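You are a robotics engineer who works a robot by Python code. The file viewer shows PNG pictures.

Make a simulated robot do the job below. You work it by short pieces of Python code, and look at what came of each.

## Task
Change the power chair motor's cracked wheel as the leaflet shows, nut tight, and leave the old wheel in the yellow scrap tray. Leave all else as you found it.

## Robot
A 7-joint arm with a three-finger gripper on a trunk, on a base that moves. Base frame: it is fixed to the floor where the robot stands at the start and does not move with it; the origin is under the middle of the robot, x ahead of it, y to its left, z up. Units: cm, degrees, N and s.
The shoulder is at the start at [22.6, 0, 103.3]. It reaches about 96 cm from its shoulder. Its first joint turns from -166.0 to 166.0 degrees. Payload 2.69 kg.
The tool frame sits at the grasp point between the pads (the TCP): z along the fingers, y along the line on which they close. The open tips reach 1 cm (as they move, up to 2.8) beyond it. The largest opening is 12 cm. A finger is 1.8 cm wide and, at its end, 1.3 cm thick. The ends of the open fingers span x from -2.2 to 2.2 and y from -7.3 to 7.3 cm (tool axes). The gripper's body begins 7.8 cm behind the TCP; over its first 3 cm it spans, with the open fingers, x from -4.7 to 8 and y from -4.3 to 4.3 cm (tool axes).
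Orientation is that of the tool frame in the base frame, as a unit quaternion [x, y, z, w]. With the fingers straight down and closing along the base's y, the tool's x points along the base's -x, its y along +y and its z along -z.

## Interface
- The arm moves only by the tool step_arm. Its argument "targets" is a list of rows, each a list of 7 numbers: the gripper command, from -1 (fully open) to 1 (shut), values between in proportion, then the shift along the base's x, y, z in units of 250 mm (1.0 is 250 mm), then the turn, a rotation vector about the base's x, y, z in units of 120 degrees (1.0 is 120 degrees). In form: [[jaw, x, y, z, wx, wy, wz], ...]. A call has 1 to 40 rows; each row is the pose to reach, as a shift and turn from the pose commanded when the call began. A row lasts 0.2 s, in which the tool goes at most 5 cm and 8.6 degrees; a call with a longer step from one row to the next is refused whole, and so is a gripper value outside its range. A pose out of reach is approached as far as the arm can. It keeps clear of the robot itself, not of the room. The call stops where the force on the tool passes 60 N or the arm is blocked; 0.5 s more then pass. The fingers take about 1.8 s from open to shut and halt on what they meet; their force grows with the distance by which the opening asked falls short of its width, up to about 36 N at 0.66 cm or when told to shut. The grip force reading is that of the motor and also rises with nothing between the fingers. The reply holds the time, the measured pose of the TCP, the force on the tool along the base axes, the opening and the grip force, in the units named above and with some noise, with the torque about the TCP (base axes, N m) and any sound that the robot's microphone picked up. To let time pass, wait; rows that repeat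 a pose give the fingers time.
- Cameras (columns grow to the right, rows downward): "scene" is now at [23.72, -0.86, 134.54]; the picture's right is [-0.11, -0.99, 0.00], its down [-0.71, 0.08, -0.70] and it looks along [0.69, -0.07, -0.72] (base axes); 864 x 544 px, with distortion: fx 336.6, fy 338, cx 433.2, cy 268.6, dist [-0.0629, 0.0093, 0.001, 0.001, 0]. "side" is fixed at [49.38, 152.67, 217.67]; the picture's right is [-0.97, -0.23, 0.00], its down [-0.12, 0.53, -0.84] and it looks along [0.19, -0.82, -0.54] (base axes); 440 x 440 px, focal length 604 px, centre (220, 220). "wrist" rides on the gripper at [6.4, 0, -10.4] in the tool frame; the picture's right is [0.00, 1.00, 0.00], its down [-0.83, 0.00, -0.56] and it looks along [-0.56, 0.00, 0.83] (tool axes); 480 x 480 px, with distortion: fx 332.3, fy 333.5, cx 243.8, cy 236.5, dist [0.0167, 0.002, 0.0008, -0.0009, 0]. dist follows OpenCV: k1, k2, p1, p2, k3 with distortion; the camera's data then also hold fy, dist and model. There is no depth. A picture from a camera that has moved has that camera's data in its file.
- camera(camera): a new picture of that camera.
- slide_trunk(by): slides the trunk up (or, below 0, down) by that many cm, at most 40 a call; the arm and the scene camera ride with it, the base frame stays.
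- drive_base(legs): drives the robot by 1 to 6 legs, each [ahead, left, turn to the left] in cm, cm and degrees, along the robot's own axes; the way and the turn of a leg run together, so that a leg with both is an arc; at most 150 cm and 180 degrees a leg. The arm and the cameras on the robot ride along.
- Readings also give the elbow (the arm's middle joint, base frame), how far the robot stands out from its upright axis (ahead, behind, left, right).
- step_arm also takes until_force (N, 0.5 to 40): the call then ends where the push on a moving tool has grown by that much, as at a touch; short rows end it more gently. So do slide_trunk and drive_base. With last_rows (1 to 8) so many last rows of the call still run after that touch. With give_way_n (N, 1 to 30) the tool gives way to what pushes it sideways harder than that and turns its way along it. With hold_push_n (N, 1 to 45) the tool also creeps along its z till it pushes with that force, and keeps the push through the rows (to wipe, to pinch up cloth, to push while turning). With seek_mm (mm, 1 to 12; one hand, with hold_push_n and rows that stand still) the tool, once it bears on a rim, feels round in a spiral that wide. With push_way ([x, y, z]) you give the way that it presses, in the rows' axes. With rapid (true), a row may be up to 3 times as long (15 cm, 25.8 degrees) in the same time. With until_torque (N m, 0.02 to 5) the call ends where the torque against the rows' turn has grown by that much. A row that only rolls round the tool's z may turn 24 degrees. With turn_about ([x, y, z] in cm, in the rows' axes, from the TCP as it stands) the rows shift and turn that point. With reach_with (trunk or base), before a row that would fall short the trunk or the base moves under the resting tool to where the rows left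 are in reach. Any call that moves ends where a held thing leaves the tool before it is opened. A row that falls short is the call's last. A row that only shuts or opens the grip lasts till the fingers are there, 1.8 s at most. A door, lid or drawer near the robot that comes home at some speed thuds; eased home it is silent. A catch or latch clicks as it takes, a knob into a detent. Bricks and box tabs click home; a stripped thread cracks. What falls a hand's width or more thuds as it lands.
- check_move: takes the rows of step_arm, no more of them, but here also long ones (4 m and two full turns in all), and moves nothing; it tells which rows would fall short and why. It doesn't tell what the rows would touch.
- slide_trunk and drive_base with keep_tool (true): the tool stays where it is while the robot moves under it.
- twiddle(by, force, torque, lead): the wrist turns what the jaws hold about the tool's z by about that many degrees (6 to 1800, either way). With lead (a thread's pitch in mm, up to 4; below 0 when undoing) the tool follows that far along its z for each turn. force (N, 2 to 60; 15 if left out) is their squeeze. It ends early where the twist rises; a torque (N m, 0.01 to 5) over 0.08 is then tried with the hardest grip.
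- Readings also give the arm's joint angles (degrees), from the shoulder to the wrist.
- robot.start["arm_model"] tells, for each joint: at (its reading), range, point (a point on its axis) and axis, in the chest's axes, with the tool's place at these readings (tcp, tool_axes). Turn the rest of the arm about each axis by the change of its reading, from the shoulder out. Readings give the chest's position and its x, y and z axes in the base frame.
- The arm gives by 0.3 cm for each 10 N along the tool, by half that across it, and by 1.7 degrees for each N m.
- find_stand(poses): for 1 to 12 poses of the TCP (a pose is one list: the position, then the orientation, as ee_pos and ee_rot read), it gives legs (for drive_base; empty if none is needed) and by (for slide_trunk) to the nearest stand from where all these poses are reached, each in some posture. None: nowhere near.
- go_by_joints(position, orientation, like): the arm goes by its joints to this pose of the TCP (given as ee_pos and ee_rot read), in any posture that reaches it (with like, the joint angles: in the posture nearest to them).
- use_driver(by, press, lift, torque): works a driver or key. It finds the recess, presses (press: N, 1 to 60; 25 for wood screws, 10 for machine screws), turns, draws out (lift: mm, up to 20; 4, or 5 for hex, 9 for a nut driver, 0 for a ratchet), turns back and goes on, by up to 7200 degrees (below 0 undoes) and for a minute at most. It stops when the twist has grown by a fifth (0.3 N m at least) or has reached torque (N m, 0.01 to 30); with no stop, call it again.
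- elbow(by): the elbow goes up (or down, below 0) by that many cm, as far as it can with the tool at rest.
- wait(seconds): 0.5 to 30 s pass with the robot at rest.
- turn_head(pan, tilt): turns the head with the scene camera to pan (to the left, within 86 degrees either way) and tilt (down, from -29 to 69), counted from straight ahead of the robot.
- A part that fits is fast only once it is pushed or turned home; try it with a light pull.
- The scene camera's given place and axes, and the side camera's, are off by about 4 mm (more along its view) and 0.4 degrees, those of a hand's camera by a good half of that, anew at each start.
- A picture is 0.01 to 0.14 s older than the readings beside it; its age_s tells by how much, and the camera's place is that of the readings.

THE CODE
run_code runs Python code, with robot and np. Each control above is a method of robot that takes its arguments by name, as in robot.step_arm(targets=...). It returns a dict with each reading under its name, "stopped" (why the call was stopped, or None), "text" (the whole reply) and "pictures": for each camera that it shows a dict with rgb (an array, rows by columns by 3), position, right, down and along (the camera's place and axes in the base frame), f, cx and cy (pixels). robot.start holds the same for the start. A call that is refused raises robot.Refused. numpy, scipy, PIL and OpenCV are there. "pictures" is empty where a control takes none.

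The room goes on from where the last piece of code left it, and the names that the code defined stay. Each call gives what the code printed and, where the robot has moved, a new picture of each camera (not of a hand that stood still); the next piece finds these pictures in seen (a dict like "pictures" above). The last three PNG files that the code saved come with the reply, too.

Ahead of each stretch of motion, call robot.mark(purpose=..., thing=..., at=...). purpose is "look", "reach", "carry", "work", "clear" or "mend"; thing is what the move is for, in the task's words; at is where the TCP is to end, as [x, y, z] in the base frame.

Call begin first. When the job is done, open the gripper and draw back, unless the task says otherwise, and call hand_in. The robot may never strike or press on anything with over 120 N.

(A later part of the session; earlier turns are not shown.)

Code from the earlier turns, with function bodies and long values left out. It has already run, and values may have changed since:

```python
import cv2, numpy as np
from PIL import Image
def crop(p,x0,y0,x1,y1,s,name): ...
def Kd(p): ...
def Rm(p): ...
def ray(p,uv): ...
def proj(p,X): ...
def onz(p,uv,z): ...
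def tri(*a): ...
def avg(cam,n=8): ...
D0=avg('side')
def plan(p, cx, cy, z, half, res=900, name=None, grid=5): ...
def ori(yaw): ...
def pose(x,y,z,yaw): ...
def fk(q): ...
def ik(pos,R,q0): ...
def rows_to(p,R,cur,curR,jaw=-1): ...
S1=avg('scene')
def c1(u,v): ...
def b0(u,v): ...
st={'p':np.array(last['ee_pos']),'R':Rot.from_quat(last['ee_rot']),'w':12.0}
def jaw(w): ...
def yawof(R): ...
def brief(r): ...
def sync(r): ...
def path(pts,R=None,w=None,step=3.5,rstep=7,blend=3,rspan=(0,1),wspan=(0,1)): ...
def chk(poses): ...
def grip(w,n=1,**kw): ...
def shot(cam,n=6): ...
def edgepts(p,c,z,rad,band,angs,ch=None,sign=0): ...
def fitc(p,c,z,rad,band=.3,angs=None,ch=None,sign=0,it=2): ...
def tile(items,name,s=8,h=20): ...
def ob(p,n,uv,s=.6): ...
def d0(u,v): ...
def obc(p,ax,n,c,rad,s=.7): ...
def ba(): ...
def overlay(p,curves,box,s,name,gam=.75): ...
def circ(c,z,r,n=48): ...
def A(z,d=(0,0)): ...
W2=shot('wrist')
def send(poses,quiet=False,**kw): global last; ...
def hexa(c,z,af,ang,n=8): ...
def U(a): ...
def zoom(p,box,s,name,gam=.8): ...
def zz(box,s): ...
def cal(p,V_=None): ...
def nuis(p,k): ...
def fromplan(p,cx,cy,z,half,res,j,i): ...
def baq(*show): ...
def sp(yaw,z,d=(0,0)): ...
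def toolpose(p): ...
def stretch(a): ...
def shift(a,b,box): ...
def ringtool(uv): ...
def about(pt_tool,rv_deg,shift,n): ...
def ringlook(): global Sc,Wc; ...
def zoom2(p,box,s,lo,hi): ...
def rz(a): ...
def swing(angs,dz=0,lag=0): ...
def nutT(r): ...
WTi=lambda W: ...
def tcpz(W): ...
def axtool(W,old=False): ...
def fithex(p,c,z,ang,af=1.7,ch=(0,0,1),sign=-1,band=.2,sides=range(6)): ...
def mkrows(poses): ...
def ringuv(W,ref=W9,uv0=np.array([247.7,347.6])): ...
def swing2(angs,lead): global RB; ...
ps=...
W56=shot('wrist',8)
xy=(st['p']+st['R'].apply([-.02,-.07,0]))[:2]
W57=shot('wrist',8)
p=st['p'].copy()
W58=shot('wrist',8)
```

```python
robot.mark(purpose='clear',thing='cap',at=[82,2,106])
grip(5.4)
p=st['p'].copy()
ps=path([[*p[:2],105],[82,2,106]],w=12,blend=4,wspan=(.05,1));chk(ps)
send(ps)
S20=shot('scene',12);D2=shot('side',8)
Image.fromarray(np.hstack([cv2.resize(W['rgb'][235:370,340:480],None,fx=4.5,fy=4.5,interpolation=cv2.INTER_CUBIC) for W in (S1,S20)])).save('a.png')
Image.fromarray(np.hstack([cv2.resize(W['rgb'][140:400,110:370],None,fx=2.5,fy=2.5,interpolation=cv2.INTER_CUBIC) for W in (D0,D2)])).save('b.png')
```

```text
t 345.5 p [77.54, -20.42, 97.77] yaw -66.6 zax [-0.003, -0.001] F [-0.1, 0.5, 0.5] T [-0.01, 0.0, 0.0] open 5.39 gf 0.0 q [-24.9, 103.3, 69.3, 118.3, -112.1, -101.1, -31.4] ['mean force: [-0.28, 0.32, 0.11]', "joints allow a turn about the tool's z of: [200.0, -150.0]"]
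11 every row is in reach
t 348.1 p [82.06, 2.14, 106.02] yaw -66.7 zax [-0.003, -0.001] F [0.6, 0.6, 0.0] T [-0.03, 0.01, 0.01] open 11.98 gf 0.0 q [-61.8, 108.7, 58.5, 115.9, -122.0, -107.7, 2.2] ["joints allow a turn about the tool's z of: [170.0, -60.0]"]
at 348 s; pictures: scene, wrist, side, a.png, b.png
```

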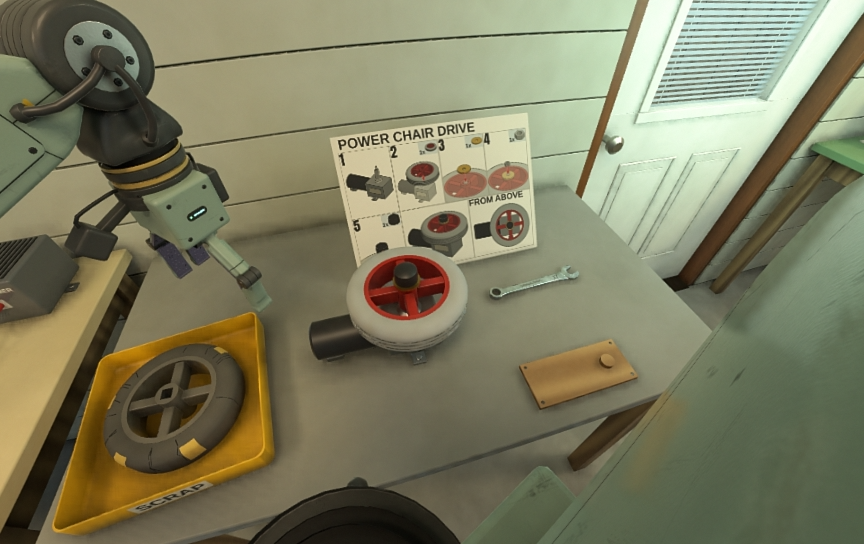

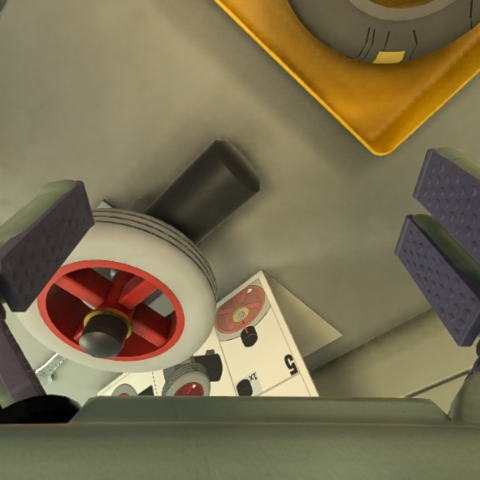

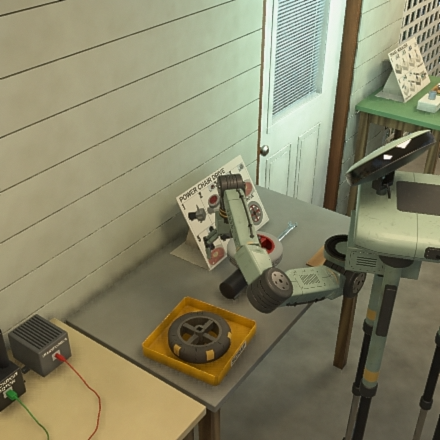

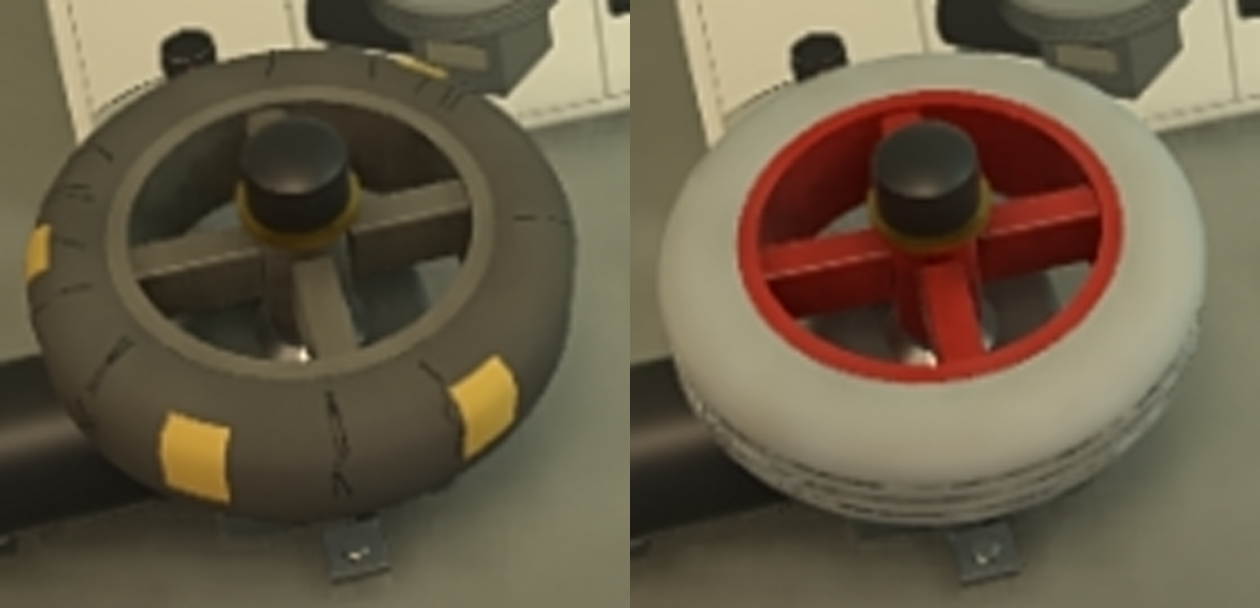

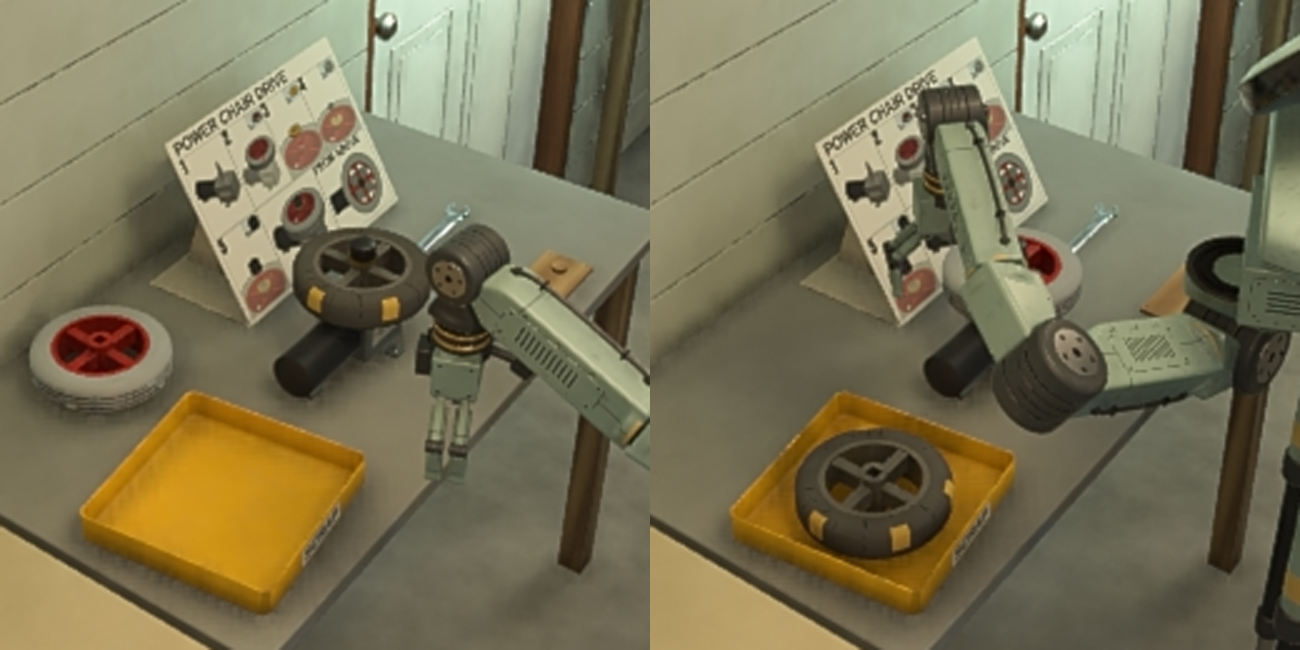

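Request:
hand_in()

```text
Handed in.
```

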